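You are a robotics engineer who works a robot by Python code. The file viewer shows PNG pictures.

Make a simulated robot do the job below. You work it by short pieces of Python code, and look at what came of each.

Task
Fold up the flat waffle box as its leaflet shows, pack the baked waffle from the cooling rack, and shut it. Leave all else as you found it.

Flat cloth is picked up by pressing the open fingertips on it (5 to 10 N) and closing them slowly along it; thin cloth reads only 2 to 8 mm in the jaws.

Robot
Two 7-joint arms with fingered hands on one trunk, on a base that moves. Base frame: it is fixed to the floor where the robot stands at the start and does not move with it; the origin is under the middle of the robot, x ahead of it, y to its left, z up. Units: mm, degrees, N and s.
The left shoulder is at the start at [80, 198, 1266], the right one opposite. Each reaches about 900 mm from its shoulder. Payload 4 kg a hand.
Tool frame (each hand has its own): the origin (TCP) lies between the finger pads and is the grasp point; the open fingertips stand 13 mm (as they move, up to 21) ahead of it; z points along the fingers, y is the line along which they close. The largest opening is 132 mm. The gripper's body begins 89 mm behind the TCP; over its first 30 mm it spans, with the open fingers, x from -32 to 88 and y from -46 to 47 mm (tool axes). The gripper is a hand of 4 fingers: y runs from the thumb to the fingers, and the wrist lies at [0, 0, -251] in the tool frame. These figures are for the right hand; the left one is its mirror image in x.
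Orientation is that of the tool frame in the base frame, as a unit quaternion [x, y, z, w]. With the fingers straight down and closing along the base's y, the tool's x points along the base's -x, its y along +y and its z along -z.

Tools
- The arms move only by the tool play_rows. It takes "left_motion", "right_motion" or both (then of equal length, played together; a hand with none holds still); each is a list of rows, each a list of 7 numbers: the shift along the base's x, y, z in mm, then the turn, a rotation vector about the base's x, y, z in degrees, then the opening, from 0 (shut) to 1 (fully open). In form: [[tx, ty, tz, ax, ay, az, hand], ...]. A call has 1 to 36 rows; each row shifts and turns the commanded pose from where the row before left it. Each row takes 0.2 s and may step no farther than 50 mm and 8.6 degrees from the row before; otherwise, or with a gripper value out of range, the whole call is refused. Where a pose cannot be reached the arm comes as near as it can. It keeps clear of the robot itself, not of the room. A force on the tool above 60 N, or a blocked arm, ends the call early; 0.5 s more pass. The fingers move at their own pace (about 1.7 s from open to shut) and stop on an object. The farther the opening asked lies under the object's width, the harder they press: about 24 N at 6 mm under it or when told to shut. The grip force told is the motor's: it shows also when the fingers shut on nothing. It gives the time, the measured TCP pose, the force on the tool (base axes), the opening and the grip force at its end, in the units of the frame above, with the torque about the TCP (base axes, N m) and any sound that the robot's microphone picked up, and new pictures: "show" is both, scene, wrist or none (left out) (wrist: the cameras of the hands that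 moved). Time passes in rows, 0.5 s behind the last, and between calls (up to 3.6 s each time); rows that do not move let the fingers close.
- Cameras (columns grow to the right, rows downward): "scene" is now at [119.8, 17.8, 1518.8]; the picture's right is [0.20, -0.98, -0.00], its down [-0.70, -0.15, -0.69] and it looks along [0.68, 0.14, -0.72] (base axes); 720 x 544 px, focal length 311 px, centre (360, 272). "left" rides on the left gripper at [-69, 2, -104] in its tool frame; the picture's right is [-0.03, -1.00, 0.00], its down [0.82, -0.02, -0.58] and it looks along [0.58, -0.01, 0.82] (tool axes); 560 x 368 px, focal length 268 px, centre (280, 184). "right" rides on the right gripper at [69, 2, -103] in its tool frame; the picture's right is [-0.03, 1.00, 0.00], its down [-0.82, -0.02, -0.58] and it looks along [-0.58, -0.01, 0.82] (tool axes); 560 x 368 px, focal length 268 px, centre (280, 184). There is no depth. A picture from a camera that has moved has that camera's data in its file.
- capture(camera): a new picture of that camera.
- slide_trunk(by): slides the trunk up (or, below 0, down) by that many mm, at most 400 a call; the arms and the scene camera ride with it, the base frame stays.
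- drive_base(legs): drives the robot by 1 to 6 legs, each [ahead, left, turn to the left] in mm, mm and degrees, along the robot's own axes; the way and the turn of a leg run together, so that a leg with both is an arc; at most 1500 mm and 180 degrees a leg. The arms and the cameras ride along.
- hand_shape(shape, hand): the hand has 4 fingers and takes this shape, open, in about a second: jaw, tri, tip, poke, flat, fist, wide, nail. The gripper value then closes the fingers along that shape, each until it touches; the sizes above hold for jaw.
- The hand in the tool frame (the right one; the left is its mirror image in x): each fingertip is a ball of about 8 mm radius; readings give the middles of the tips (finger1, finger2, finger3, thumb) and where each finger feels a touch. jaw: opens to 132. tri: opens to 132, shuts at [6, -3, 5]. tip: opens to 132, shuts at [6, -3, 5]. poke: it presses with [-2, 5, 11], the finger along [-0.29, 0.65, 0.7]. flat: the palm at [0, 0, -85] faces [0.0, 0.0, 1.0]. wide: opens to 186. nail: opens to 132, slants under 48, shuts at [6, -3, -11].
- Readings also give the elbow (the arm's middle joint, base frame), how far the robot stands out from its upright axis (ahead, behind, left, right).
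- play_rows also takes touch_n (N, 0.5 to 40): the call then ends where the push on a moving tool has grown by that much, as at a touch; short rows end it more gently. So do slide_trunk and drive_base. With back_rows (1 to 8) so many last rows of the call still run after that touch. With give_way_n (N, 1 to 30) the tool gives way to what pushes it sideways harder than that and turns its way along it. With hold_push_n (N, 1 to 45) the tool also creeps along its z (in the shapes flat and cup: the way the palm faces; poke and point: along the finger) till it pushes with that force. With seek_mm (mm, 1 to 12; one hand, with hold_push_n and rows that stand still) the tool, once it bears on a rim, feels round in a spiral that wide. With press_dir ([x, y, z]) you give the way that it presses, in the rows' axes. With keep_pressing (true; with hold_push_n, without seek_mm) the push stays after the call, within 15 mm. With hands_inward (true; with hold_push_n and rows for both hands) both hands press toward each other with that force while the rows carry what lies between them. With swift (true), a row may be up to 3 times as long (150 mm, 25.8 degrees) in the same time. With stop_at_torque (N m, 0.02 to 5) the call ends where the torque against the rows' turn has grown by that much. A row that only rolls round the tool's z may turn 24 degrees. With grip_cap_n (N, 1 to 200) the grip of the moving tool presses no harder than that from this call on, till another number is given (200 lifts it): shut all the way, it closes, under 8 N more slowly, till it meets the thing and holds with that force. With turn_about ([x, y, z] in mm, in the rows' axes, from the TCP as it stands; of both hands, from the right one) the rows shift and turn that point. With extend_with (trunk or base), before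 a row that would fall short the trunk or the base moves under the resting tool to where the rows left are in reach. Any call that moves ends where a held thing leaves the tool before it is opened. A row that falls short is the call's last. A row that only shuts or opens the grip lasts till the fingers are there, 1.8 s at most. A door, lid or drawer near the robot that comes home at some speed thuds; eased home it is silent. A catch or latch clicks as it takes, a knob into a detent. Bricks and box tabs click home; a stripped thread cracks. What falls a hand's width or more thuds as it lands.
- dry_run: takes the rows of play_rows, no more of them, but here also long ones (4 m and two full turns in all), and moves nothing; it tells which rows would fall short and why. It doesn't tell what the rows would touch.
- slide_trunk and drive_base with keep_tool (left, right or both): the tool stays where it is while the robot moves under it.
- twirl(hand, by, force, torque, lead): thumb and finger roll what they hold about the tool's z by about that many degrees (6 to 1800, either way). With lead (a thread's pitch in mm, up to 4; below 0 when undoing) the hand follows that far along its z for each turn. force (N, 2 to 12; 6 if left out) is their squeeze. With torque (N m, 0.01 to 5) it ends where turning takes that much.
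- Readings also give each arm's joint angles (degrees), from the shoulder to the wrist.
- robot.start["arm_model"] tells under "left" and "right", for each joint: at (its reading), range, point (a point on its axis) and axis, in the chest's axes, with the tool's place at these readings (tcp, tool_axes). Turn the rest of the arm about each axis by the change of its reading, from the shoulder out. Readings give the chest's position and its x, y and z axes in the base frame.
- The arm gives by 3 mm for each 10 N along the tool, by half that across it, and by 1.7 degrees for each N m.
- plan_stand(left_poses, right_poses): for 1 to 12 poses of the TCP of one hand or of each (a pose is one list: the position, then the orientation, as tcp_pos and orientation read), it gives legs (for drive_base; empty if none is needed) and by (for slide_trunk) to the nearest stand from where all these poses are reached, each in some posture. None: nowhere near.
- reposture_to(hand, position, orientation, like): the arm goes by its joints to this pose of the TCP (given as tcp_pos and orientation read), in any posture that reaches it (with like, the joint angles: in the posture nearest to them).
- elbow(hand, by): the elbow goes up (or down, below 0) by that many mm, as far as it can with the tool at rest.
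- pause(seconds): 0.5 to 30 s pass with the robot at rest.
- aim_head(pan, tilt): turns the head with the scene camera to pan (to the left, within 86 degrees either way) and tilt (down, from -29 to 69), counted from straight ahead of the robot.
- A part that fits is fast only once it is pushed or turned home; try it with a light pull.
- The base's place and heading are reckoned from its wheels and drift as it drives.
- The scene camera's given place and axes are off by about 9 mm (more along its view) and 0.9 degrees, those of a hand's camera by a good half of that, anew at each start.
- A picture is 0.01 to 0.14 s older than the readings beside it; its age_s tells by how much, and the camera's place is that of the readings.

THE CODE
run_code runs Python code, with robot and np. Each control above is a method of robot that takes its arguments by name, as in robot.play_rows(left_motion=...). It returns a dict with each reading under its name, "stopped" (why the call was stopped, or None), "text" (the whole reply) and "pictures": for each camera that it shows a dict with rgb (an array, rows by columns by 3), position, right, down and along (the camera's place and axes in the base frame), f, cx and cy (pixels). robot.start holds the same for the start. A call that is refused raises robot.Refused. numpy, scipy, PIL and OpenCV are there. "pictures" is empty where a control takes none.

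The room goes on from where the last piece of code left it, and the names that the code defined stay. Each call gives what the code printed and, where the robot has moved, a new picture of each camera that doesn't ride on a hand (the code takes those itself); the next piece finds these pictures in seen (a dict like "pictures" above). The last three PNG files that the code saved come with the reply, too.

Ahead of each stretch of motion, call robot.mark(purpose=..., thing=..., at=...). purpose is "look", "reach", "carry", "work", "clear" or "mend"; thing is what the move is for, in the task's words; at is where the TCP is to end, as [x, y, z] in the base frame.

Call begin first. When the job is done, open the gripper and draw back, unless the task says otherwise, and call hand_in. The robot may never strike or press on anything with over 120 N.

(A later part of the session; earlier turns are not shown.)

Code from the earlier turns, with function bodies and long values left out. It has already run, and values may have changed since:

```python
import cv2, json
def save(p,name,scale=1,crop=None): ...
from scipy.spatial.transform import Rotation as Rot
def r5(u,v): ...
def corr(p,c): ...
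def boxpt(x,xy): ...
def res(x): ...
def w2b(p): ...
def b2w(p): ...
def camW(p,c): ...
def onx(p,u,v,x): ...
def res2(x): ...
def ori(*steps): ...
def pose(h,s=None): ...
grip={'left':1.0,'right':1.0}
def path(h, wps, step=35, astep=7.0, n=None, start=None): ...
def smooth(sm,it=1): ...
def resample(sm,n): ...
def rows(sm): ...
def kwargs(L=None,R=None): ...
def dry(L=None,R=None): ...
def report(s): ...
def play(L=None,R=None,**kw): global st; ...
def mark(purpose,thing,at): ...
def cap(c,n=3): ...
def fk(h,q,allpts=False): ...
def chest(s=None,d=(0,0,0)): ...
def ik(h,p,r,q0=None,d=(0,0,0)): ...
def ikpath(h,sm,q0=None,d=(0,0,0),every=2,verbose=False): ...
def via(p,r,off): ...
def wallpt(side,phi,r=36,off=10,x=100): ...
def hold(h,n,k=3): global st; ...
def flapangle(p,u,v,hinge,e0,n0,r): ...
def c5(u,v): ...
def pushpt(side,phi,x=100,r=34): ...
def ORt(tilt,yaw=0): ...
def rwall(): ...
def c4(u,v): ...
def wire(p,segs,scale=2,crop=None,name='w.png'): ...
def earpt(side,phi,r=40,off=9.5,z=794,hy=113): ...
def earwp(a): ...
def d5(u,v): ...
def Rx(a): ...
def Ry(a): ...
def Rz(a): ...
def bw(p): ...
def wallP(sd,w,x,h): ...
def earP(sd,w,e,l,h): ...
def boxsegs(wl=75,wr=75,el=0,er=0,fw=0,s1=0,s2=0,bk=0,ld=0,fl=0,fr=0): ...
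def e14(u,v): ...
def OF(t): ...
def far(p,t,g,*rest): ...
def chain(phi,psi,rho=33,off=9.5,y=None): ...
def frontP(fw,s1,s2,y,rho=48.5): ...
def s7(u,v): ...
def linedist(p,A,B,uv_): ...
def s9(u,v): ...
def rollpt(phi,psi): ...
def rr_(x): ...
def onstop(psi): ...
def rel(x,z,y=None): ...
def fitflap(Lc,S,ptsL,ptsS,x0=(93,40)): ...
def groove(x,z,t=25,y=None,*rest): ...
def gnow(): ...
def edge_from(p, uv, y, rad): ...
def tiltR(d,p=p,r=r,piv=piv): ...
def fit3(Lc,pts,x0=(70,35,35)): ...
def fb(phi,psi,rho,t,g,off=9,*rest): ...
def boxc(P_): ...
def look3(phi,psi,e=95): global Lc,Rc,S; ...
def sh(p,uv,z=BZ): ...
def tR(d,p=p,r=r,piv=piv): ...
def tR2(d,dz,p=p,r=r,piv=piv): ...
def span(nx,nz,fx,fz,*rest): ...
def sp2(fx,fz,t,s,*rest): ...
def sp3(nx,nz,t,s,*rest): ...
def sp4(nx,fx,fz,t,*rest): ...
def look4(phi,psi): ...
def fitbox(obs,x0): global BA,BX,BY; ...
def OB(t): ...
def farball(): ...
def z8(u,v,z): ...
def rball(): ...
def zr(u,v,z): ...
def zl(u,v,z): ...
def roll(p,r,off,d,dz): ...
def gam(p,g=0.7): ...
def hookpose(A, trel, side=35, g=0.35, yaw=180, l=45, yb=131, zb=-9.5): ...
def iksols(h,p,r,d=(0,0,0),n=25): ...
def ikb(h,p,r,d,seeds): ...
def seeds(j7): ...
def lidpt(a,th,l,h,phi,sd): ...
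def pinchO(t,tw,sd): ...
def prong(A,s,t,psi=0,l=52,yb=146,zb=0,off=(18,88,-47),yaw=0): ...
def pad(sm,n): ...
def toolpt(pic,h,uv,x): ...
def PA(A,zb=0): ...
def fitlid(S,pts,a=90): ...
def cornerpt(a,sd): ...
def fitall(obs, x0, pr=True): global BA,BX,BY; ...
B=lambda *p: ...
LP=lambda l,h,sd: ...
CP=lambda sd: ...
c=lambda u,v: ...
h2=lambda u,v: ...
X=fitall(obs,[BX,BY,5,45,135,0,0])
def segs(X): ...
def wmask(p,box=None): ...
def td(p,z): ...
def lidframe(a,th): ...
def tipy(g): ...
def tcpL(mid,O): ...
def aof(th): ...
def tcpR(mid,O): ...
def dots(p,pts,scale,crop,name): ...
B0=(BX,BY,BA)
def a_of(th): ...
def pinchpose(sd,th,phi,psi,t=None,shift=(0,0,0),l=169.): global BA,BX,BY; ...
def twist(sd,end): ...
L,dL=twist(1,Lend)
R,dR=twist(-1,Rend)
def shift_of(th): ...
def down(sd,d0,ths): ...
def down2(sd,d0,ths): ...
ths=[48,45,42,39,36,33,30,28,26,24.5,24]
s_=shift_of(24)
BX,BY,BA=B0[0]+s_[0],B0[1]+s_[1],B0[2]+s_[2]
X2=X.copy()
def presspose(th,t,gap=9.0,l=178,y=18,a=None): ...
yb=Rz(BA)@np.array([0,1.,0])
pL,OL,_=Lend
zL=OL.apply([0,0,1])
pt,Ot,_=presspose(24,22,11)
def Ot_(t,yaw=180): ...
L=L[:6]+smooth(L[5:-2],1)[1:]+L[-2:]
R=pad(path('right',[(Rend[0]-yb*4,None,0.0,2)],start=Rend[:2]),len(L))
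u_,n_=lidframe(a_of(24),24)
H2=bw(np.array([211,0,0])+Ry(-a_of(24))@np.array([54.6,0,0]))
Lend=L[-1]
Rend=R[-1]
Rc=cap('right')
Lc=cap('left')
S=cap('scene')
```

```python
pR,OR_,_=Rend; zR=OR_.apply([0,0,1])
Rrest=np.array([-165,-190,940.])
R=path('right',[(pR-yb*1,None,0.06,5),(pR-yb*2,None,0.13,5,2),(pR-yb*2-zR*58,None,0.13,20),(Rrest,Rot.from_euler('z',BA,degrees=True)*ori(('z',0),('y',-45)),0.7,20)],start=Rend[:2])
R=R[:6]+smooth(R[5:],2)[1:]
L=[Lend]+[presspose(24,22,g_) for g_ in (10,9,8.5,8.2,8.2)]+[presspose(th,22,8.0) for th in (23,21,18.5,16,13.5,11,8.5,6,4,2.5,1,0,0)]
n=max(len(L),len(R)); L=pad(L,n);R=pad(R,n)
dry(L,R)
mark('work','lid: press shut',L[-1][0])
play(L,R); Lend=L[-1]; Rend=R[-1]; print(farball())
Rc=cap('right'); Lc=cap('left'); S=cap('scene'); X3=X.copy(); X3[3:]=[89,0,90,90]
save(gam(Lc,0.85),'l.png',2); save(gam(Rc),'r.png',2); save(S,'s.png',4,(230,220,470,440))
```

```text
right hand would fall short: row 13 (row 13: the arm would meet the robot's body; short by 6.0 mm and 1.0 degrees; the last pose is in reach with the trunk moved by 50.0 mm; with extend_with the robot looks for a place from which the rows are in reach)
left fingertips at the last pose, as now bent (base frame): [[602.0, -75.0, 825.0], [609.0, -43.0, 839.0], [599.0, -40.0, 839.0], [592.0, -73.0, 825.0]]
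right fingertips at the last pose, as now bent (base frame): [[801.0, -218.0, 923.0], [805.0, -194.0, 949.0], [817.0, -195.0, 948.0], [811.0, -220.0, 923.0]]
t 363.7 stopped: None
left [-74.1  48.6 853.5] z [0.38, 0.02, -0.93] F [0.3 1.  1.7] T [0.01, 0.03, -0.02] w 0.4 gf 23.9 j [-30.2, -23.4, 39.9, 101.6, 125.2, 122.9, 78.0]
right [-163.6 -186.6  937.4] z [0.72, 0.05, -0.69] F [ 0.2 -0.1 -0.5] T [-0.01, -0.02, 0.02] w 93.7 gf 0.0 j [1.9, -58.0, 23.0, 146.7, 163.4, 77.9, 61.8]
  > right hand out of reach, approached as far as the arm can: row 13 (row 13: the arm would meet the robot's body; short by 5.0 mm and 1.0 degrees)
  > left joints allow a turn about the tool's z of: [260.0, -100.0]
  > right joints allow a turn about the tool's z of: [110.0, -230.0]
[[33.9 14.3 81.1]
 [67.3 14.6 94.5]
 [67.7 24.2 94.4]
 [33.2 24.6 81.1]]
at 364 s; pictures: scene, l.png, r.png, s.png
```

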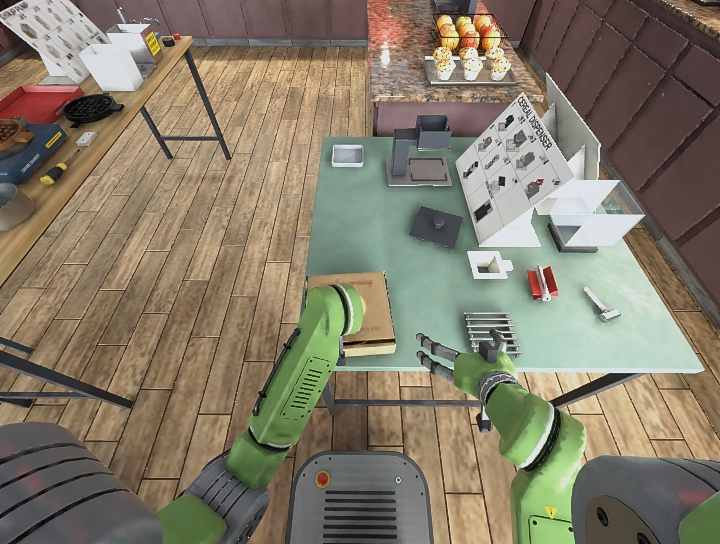

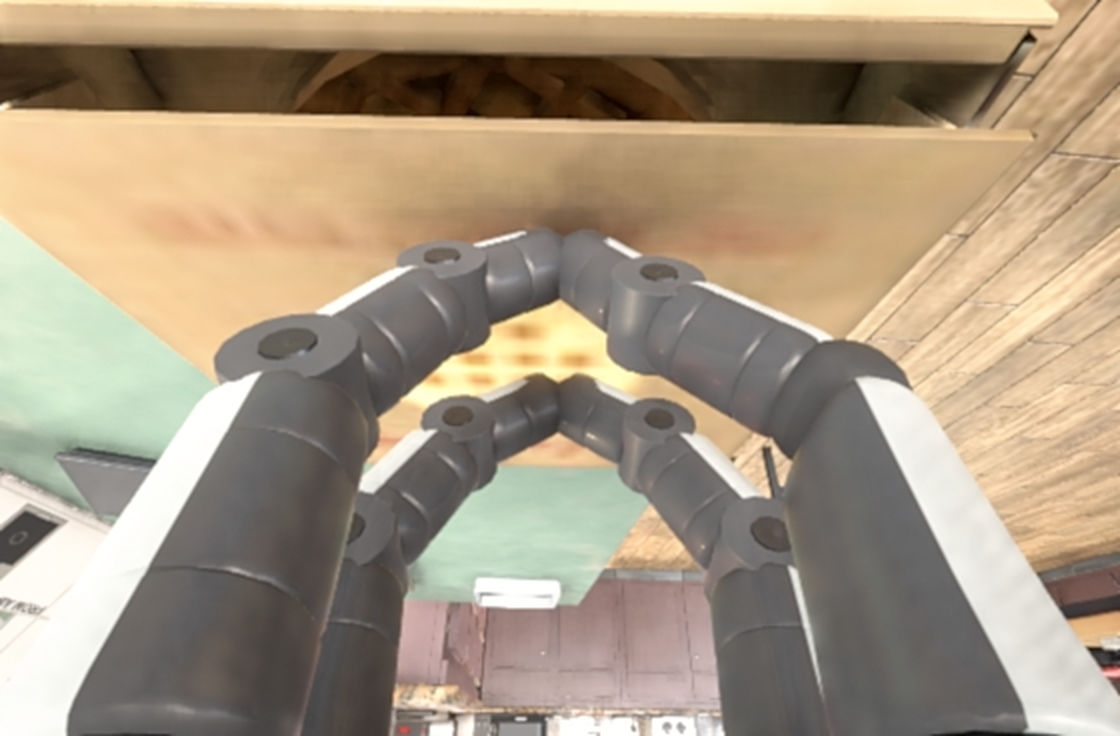

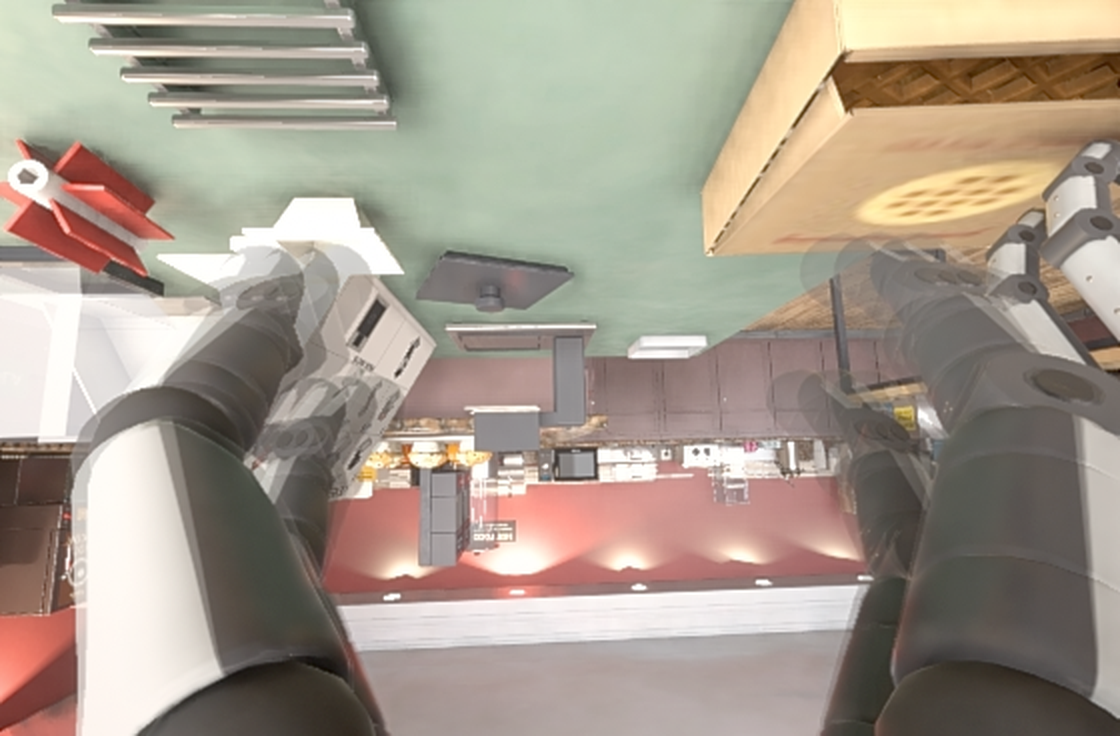

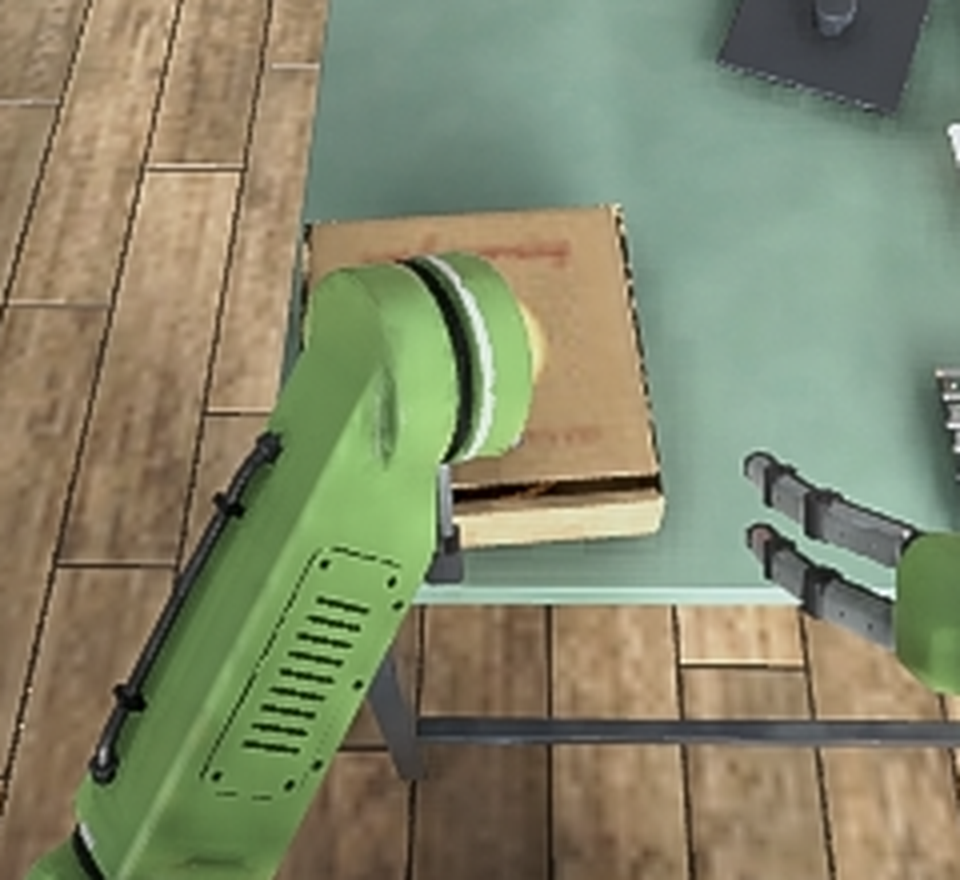

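```python
grip['right']=0.7
print(boxc(L[13][0]),boxc(pose('left')[0]))
L=[L[13]]+[presspose(th,22,8.0) for th in (4.5,3,2,1,0,-0.7,-0.7,-0.7)]
play(L); Lend=L[-1]; print(farball())
Rc=cap('right'); Lc=cap('left'); S=cap('scene')
save(gam(Lc,0.85),'l.png',2); save(gam(Rc,1.2),'r.png',5,(340,0,560,140)); save(S,'s.png',4,(230,220,470,440))
```

```text
[51.3 18.  92.5] [48.8 19.5 92. ]
t 365.8 stopped: None
left [-76.   47.5 833.8] z [0.38, 0.02, -0.93] F [ 0.6 -0.8  2.2] T [-0.01, 0.06, 0.01] w 0.4 gf 24.1 j [-30.4, -23.4, 36.6, 101.8, 127.8, 118.4, 81.5]
right [-163.6 -186.8  937. ] z [0.72, 0.06, -0.7] F [0.  0.3 0.2] T [-0.02, -0.01, -0.01] w 130.3 gf 0.0 j [1.7, -58.0, 23.0, 146.6, 163.3, 77.9, 62.0]
  > left_mean force: [0.52, 1.56, 2.23]
  > right_mean force: [-0.41, 0.0, 0.33]
  > left joints allow a turn about the tool's z of: [270.0, -90.0]
[[31.9 13.4 61.4]
 [65.3 13.7 74.8]
 [65.7 23.3 74.7]
 [31.2 23.7 61.3]]
at 366 s; pictures: scene, l.png, r.png, s.png
```

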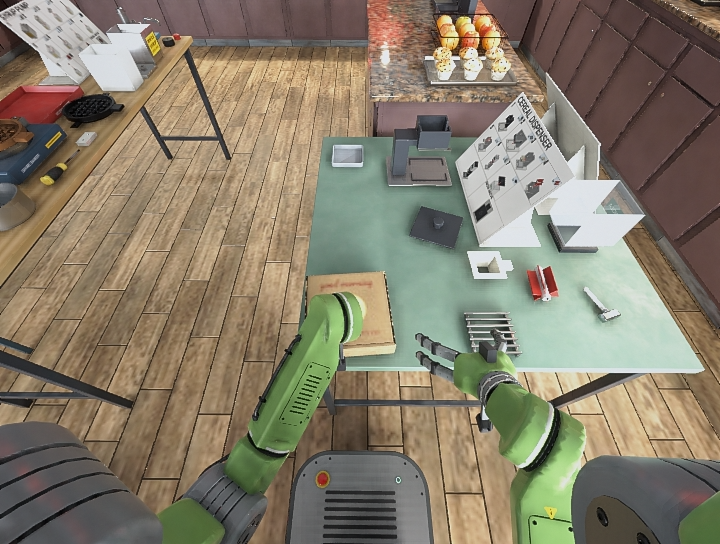

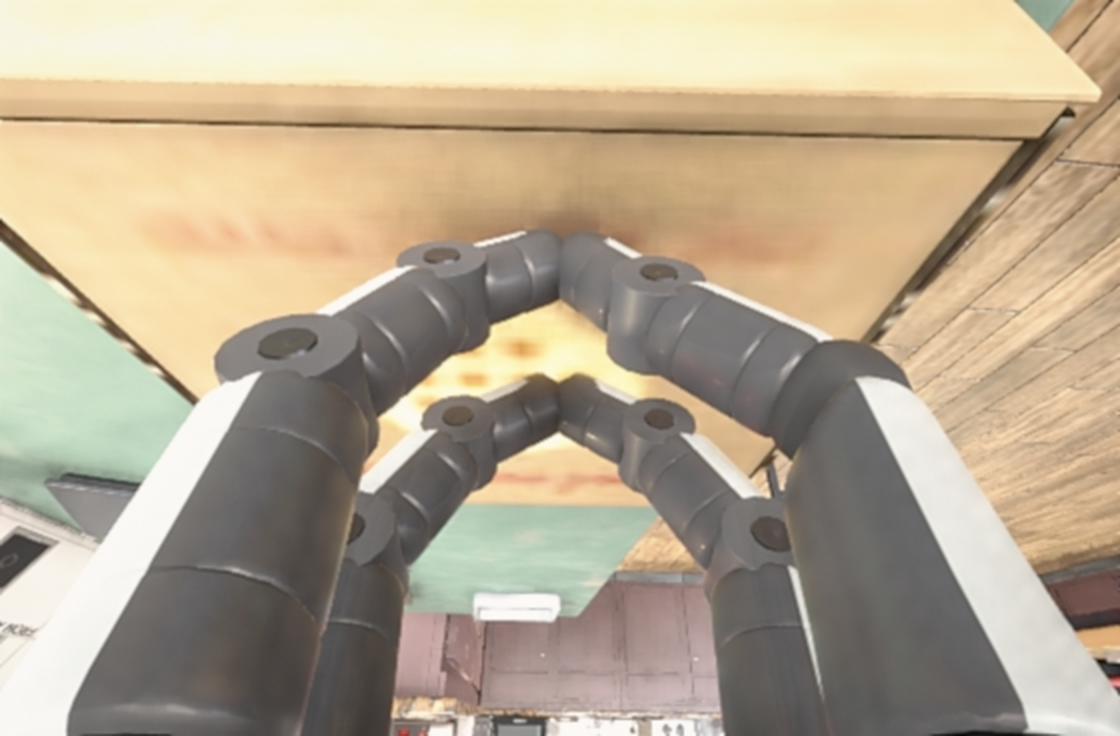

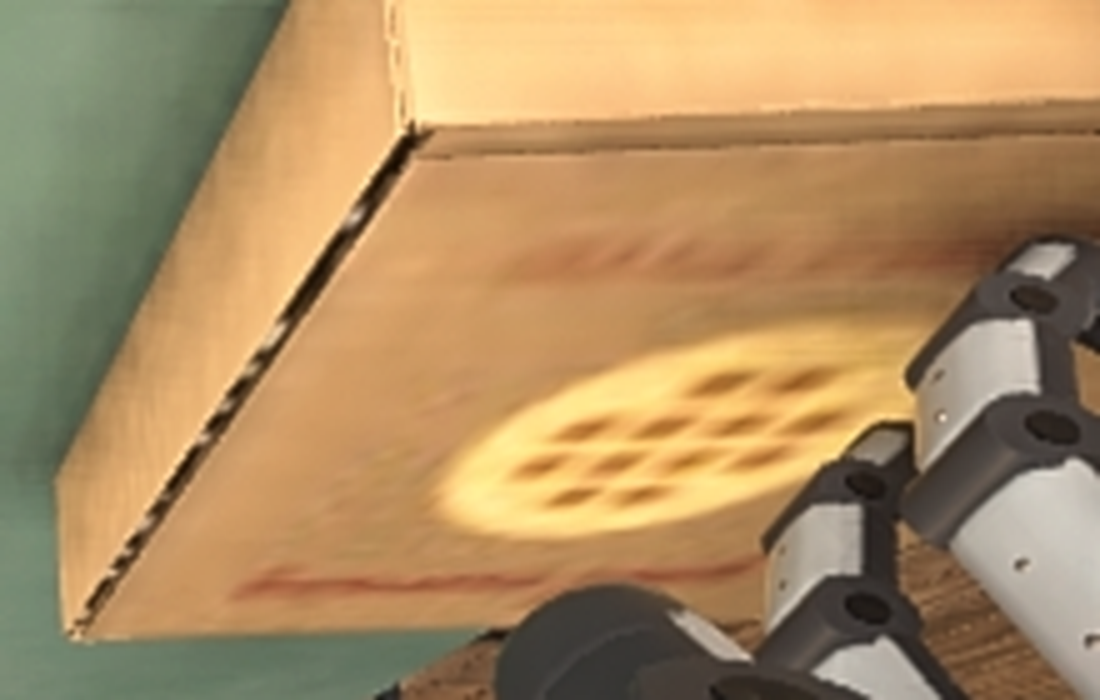

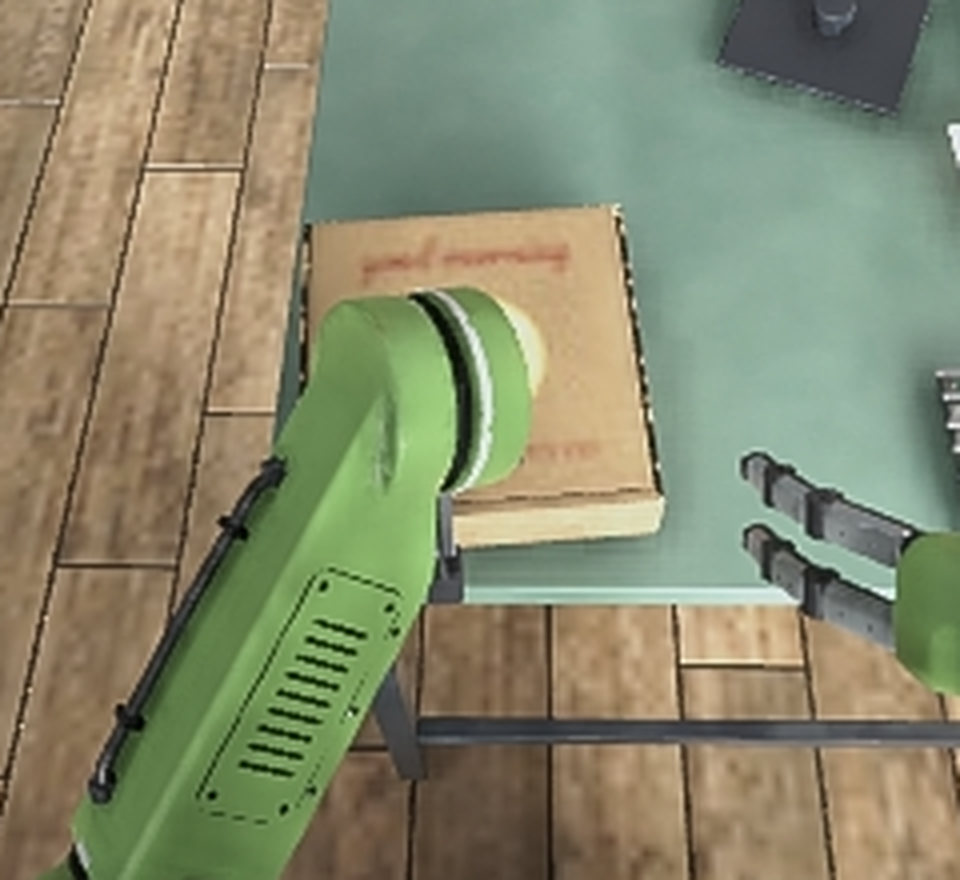

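```python
L=[Lend]+[presspose(th,22,8.0) for th in (-1.1,-1.5,-1.5)]
play(L); Lend=L[-1]
st=robot.pause(seconds=4); report(st); print(farball())
Ra=cap('right')
Lrest=np.array([-120,205,965.])
mark('clear','waffle box',Lrest)
L=path('left',[(Lend[0]+[0,0,6],None,0.0,1.5),(Lend[0]+[-3,3,30],None,0.0,8)],start=Lend[:2])
play(L); Lend=L[-1]; print(farball())
Rc=cap('right'); Lc=cap('left'); S=cap('scene')
save(gam(Lc,0.85),'l.png',2); save(np.vstack([gam(Ra,1.2)[:140,340:],gam(Rc,1.2)[:140,340:]]),'r.png',4); save(S,'s.png',4,(230,220,470,440))
```

```text
t 366.5 stopped: None
left [-76.6  48.7 832.6] z [0.38, 0.02, -0.93] F [-0.1 -1.2  2.1] T [-0.01, 0.02, 0.03] w 0.4 gf 23.9 j [-30.3, -23.3, 36.4, 101.8, 128.1, 118.1, 81.7]
right [-163.8 -186.9  937.1] z [0.72, 0.05, -0.69] F [0.3 0.4 0.7] T [-0.02, -0.01, -0.03] w 130.3 gf 0.2 j [1.7, -58.0, 23.0, 146.6, 163.3, 77.9, 62.0]
  > left joints allow a turn about the tool's z of: [270.0, -90.0]
t 370.5 stopped: None
left [-76.6  49.  832.2] z [0.38, 0.02, -0.93] F [-0.6 -0.7  1.7] T [-0.01, 0.01, 0.04] w 0.4 gf 23.9 j [-30.3, -23.4, 36.4, 101.8, 128.1, 118.0, 81.7]
right [-163.7 -186.8  937.1] z [0.72, 0.06, -0.7] F [-0.5 -0.2  0.3] T [-0.02, 0.03, 0.01] w 130.3 gf 0.1 j [1.7, -58.0, 23.0, 146.6, 163.3, 77.9, 62.0]
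  > left_mean force: [0.8, -0.13, 1.95]
  > right_mean force: [0.07, 0.04, 0.03]
[[31.4 14.9 59.8]
 [64.8 15.3 73.2]
 [65.2 24.9 73.1]
 [30.7 25.2 59.8]]
t 372.6 stopped: None
left [-77.5  51.7 861.7] z [0.38, 0.02, -0.92] F [-0.6  0.4  0. ] T [0.01, -0.01, 0.0] w 0.4 gf 24.1 j [-30.0, -24.7, 41.0, 103.0, 124.1, 124.7, 76.6]
right [-163.6 -186.7  937.1] z [0.72, 0.06, -0.7] F [0.9 0.4 0.9] T [-0.02, -0.04, -0.01] w 130.3 gf 0.2 j [1.7, -58.0, 23.0, 146.6, 163.3, 77.9, 62.0]
  > left joints allow a turn about the tool's z of: [260.0, -100.0]
[[ 30.7  17.6  89.3]
 [ 64.   18.  102.8]
 [ 64.4  27.6 102.7]
 [ 30.   27.9  89.2]]
at 373 s; pictures: scene, l.png, r.png, s.png
```

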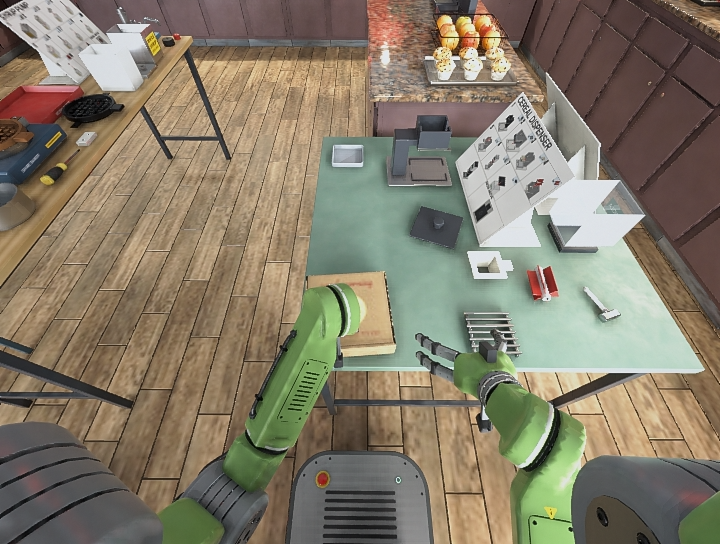

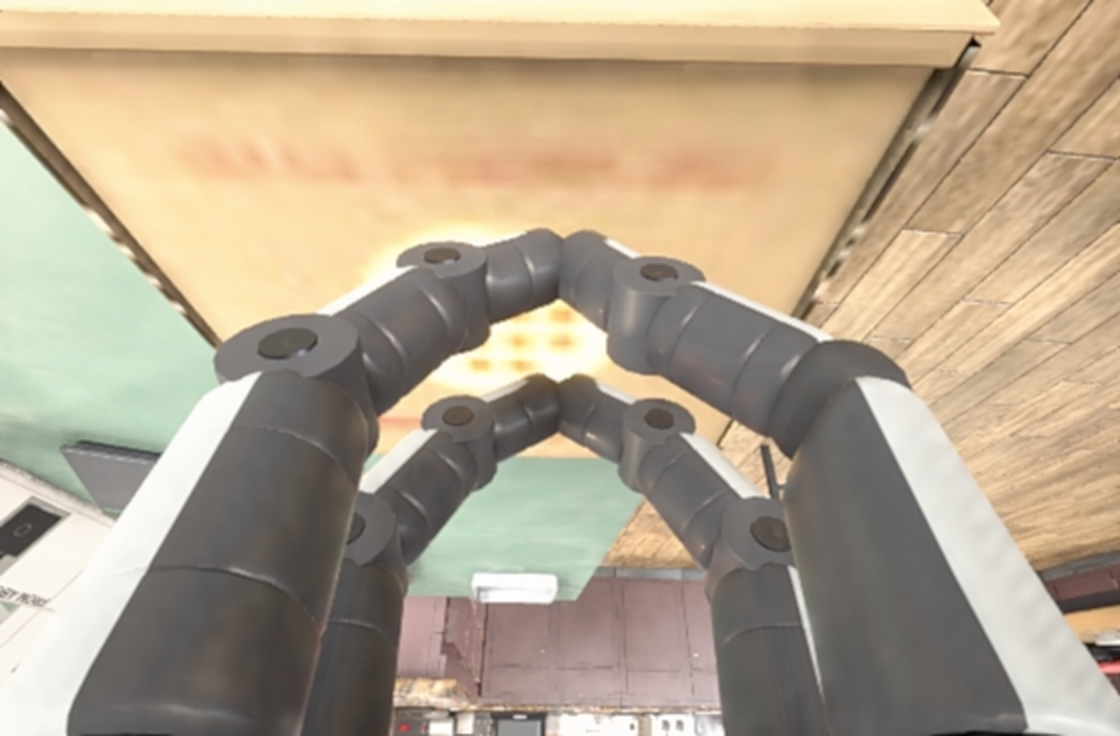

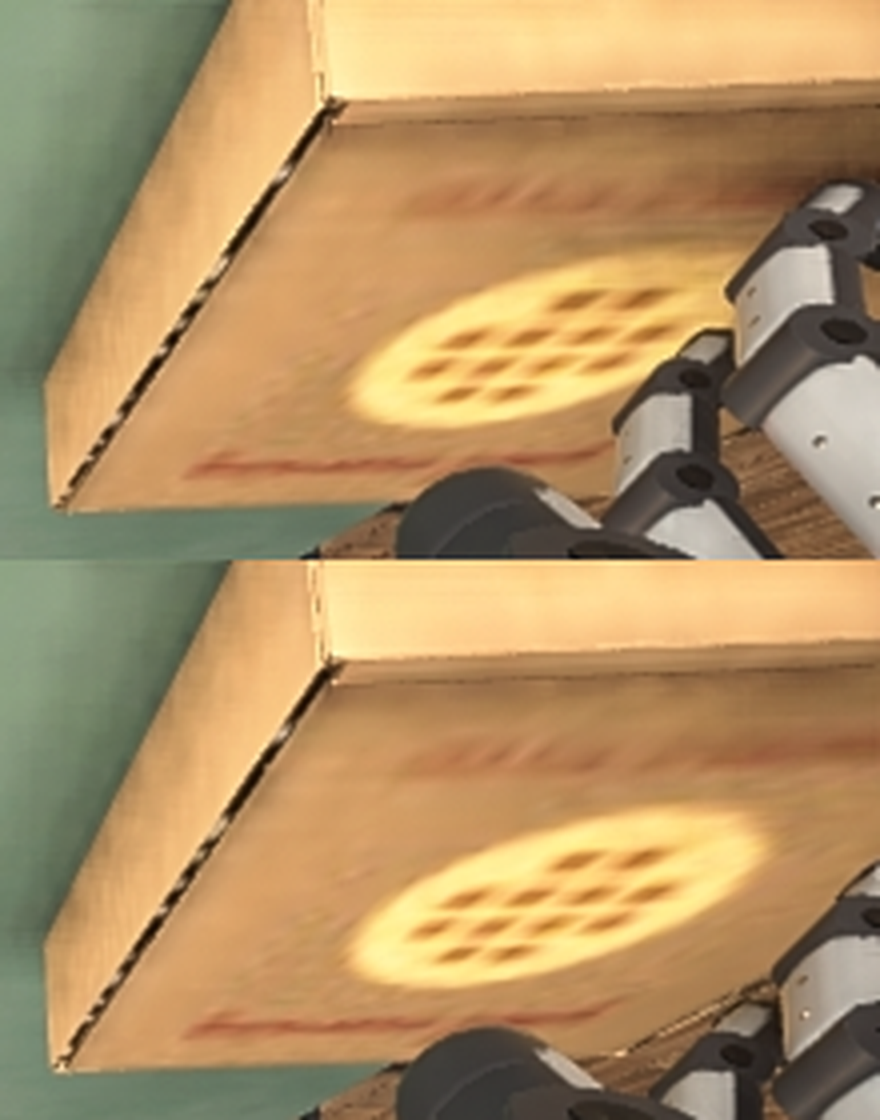

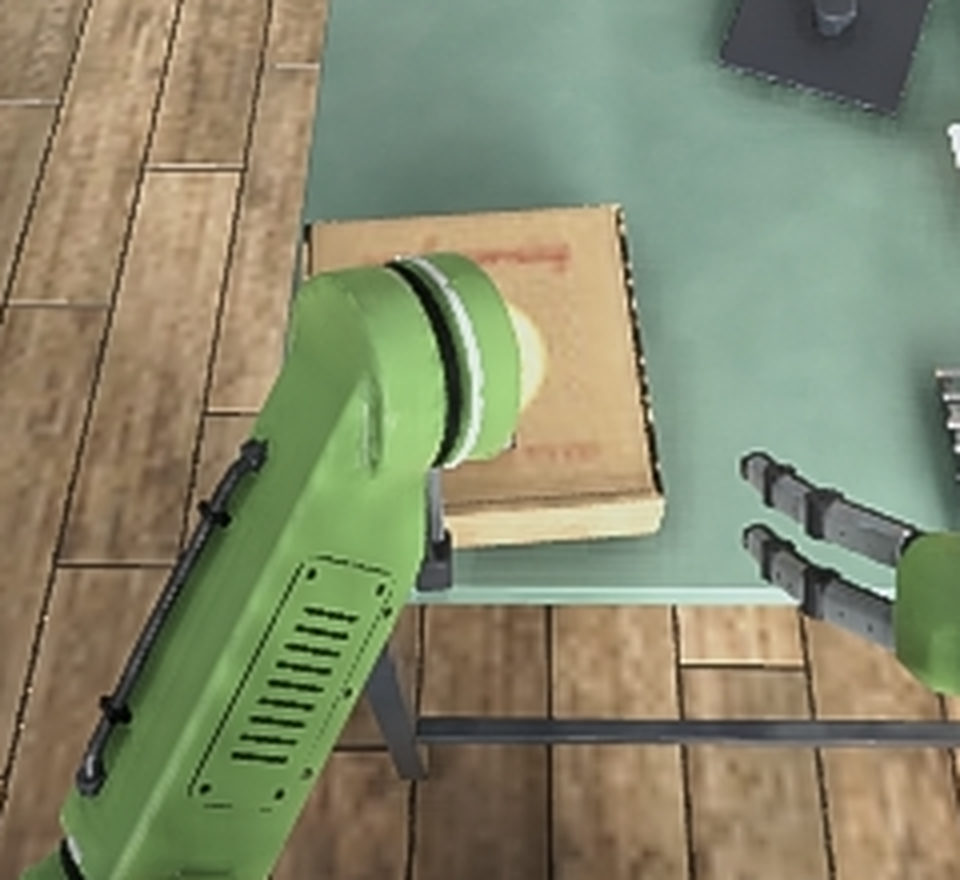

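```python
Lrest=np.array([-125,215,965.])
L=path('left',[(Lend[0]+[-12,30,45],None,0.2,25),(Lrest,Ot_(28),1.0,25)],start=Lend[:2]); L=smooth(L,2)
pr_,Or_=pose('right'); R=pad(path('right',[(None,None,1.0,5,5)],start=(pr_,Or_)),len(L))
d_=robot.dry_run(**kwargs(L,R))['text']; print(d_)
if 'every row is in reach' in d_:
    mark('clear','waffle box',Lrest)
    play(L,R); Lend=L[-1]
    Rb=cap('right')
    st=robot.pause(seconds=10); report(st)
    Rc=cap('right'); Lc=cap('left'); S=cap('scene')
    a=Rb['rgb'].astype(np.float32).mean(2)[35:105,400:540]; b=Rc['rgb'].astype(np.float32).mean(2)[35:105,400:540]
    print(cv2.findTransformECC(a,b,np.eye(2,3,dtype=np.float32),cv2.MOTION_TRANSLATION,(3,100,1e-6),None,5))
    save(gam(Lc,1.0),'l.png',2); save(np.vstack([gam(Rb,1.2)[:140,340:],gam(Rc,1.2)[:140,340:]]),'r.png',4); save(S,'s.png',3,(260,90,720,400))
```

```text
every row is in reach
left fingertips at the last pose, as now bent (base frame): [[427.0, -79.0, 953.0], [434.0, -48.0, 971.0], [424.0, -46.0, 970.0], [417.0, -77.0, 953.0]]
right fingertips at the last pose, as now bent (base frame): [[731.0, -202.0, 921.0], [735.0, -176.0, 946.0], [879.0, -206.0, 945.0], [874.0, -231.0, 919.0]]
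t 375.8 stopped: None
left [-125.5  216.9  965.5] z [0.47, 0.03, -0.88] F [-0.  -0.3 -1. ] T [0.01, 0.01, -0.05] w 158.4 gf 0.0 j [3.9, -45.4, 54.1, 126.5, 128.5, 136.4, 38.7]
right [-163.8 -186.4  937.2] z [0.72, 0.05, -0.7] F [ 0.7  0.3 -0.3] T [0.01, 0.02, -0.01] w 184.9 gf 0.0 j [1.7, -57.9, 23.5, 147.2, 162.7, 79.3, 61.6]
  > left joints allow a turn about the tool's z of: [220.0, -150.0]
  > right joints allow a turn about the tool's z of: [110.0, -230.0]
t 386.0 stopped: None
left [-125.6  216.9  965.5] z [0.47, 0.03, -0.88] F [-0.2  0.3 -0.5] T [-0.05, -0.01, 0.01] w 185.0 gf 0.0 j [3.9, -45.4, 54.1, 126.6, 128.6, 136.3, 38.7]
right [-163.9 -186.4  937.3] z [0.72, 0.05, -0.7] F [-0.4 -0.8  0.3] T [-0.0, -0.02, 0.01] w 184.9 gf 0.2 j [1.7, -57.9, 23.5, 147.2, 162.7, 79.3, 61.6]
  > left_mean force: [-0.1, -0.07, 0.01]
  > right_mean force: [-0.02, 0.0, -0.05]
(0.9987290268635182, array([[ 1.,  0., -0.],
       [ 0.,  1., -0.]], dtype=float32))
at 386 s; pictures: scene, l.png, r.png, s.png
```

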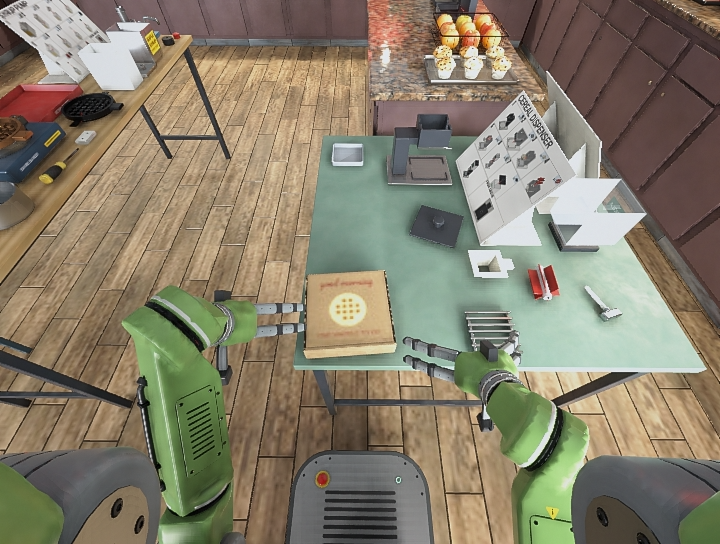

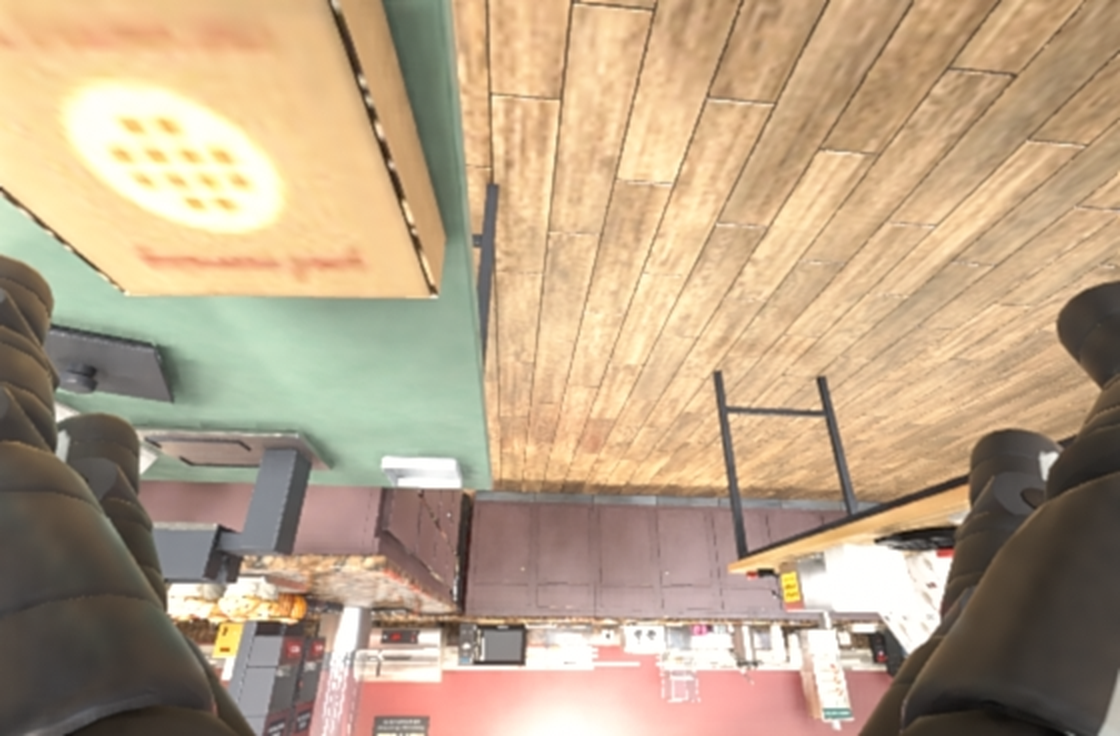

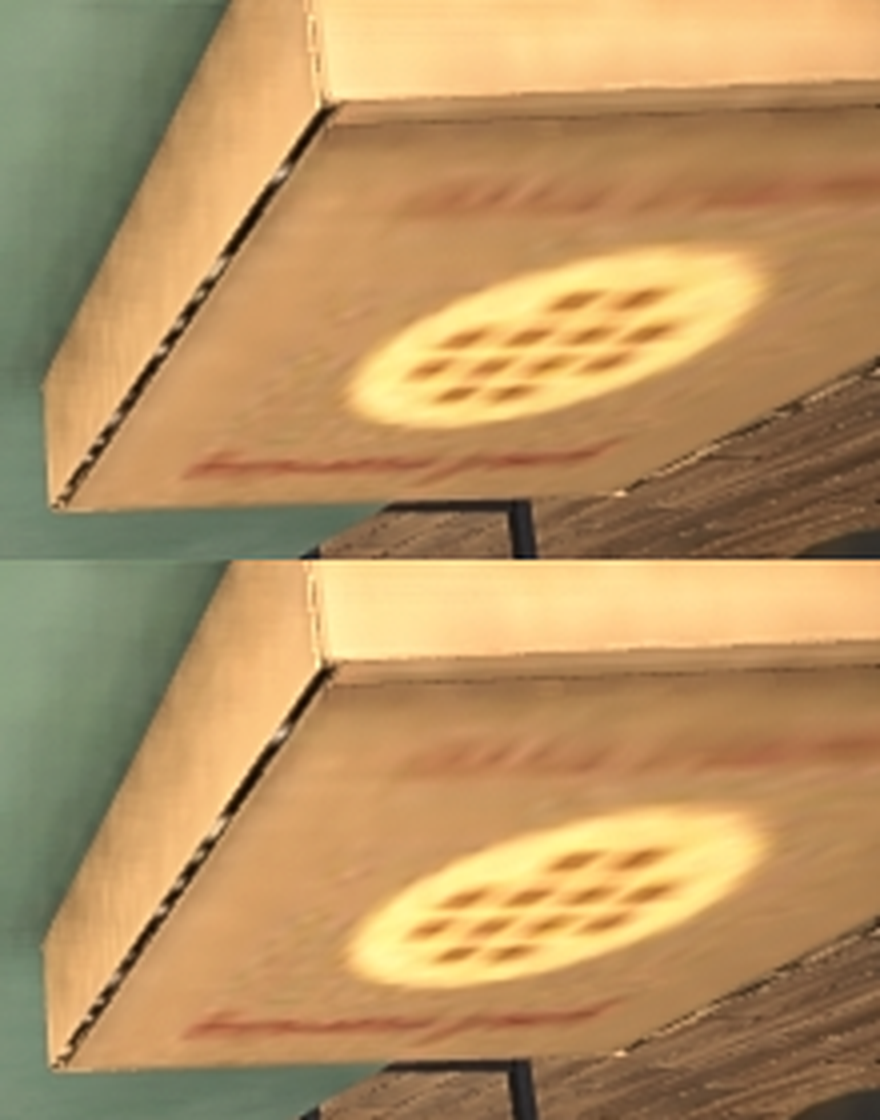

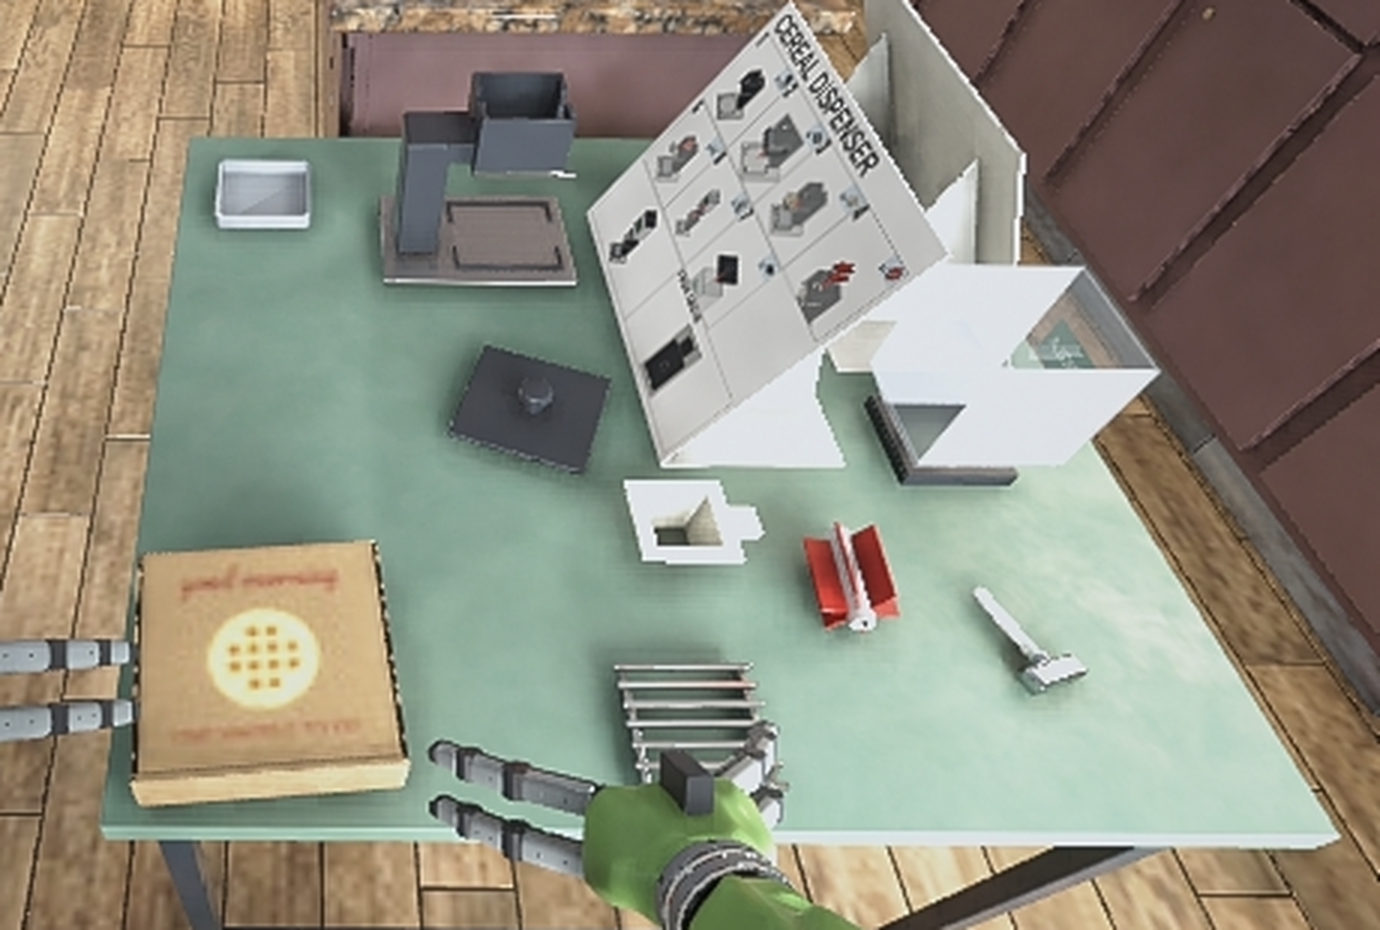

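Request:
hand_in()

```text
Handed in.
```

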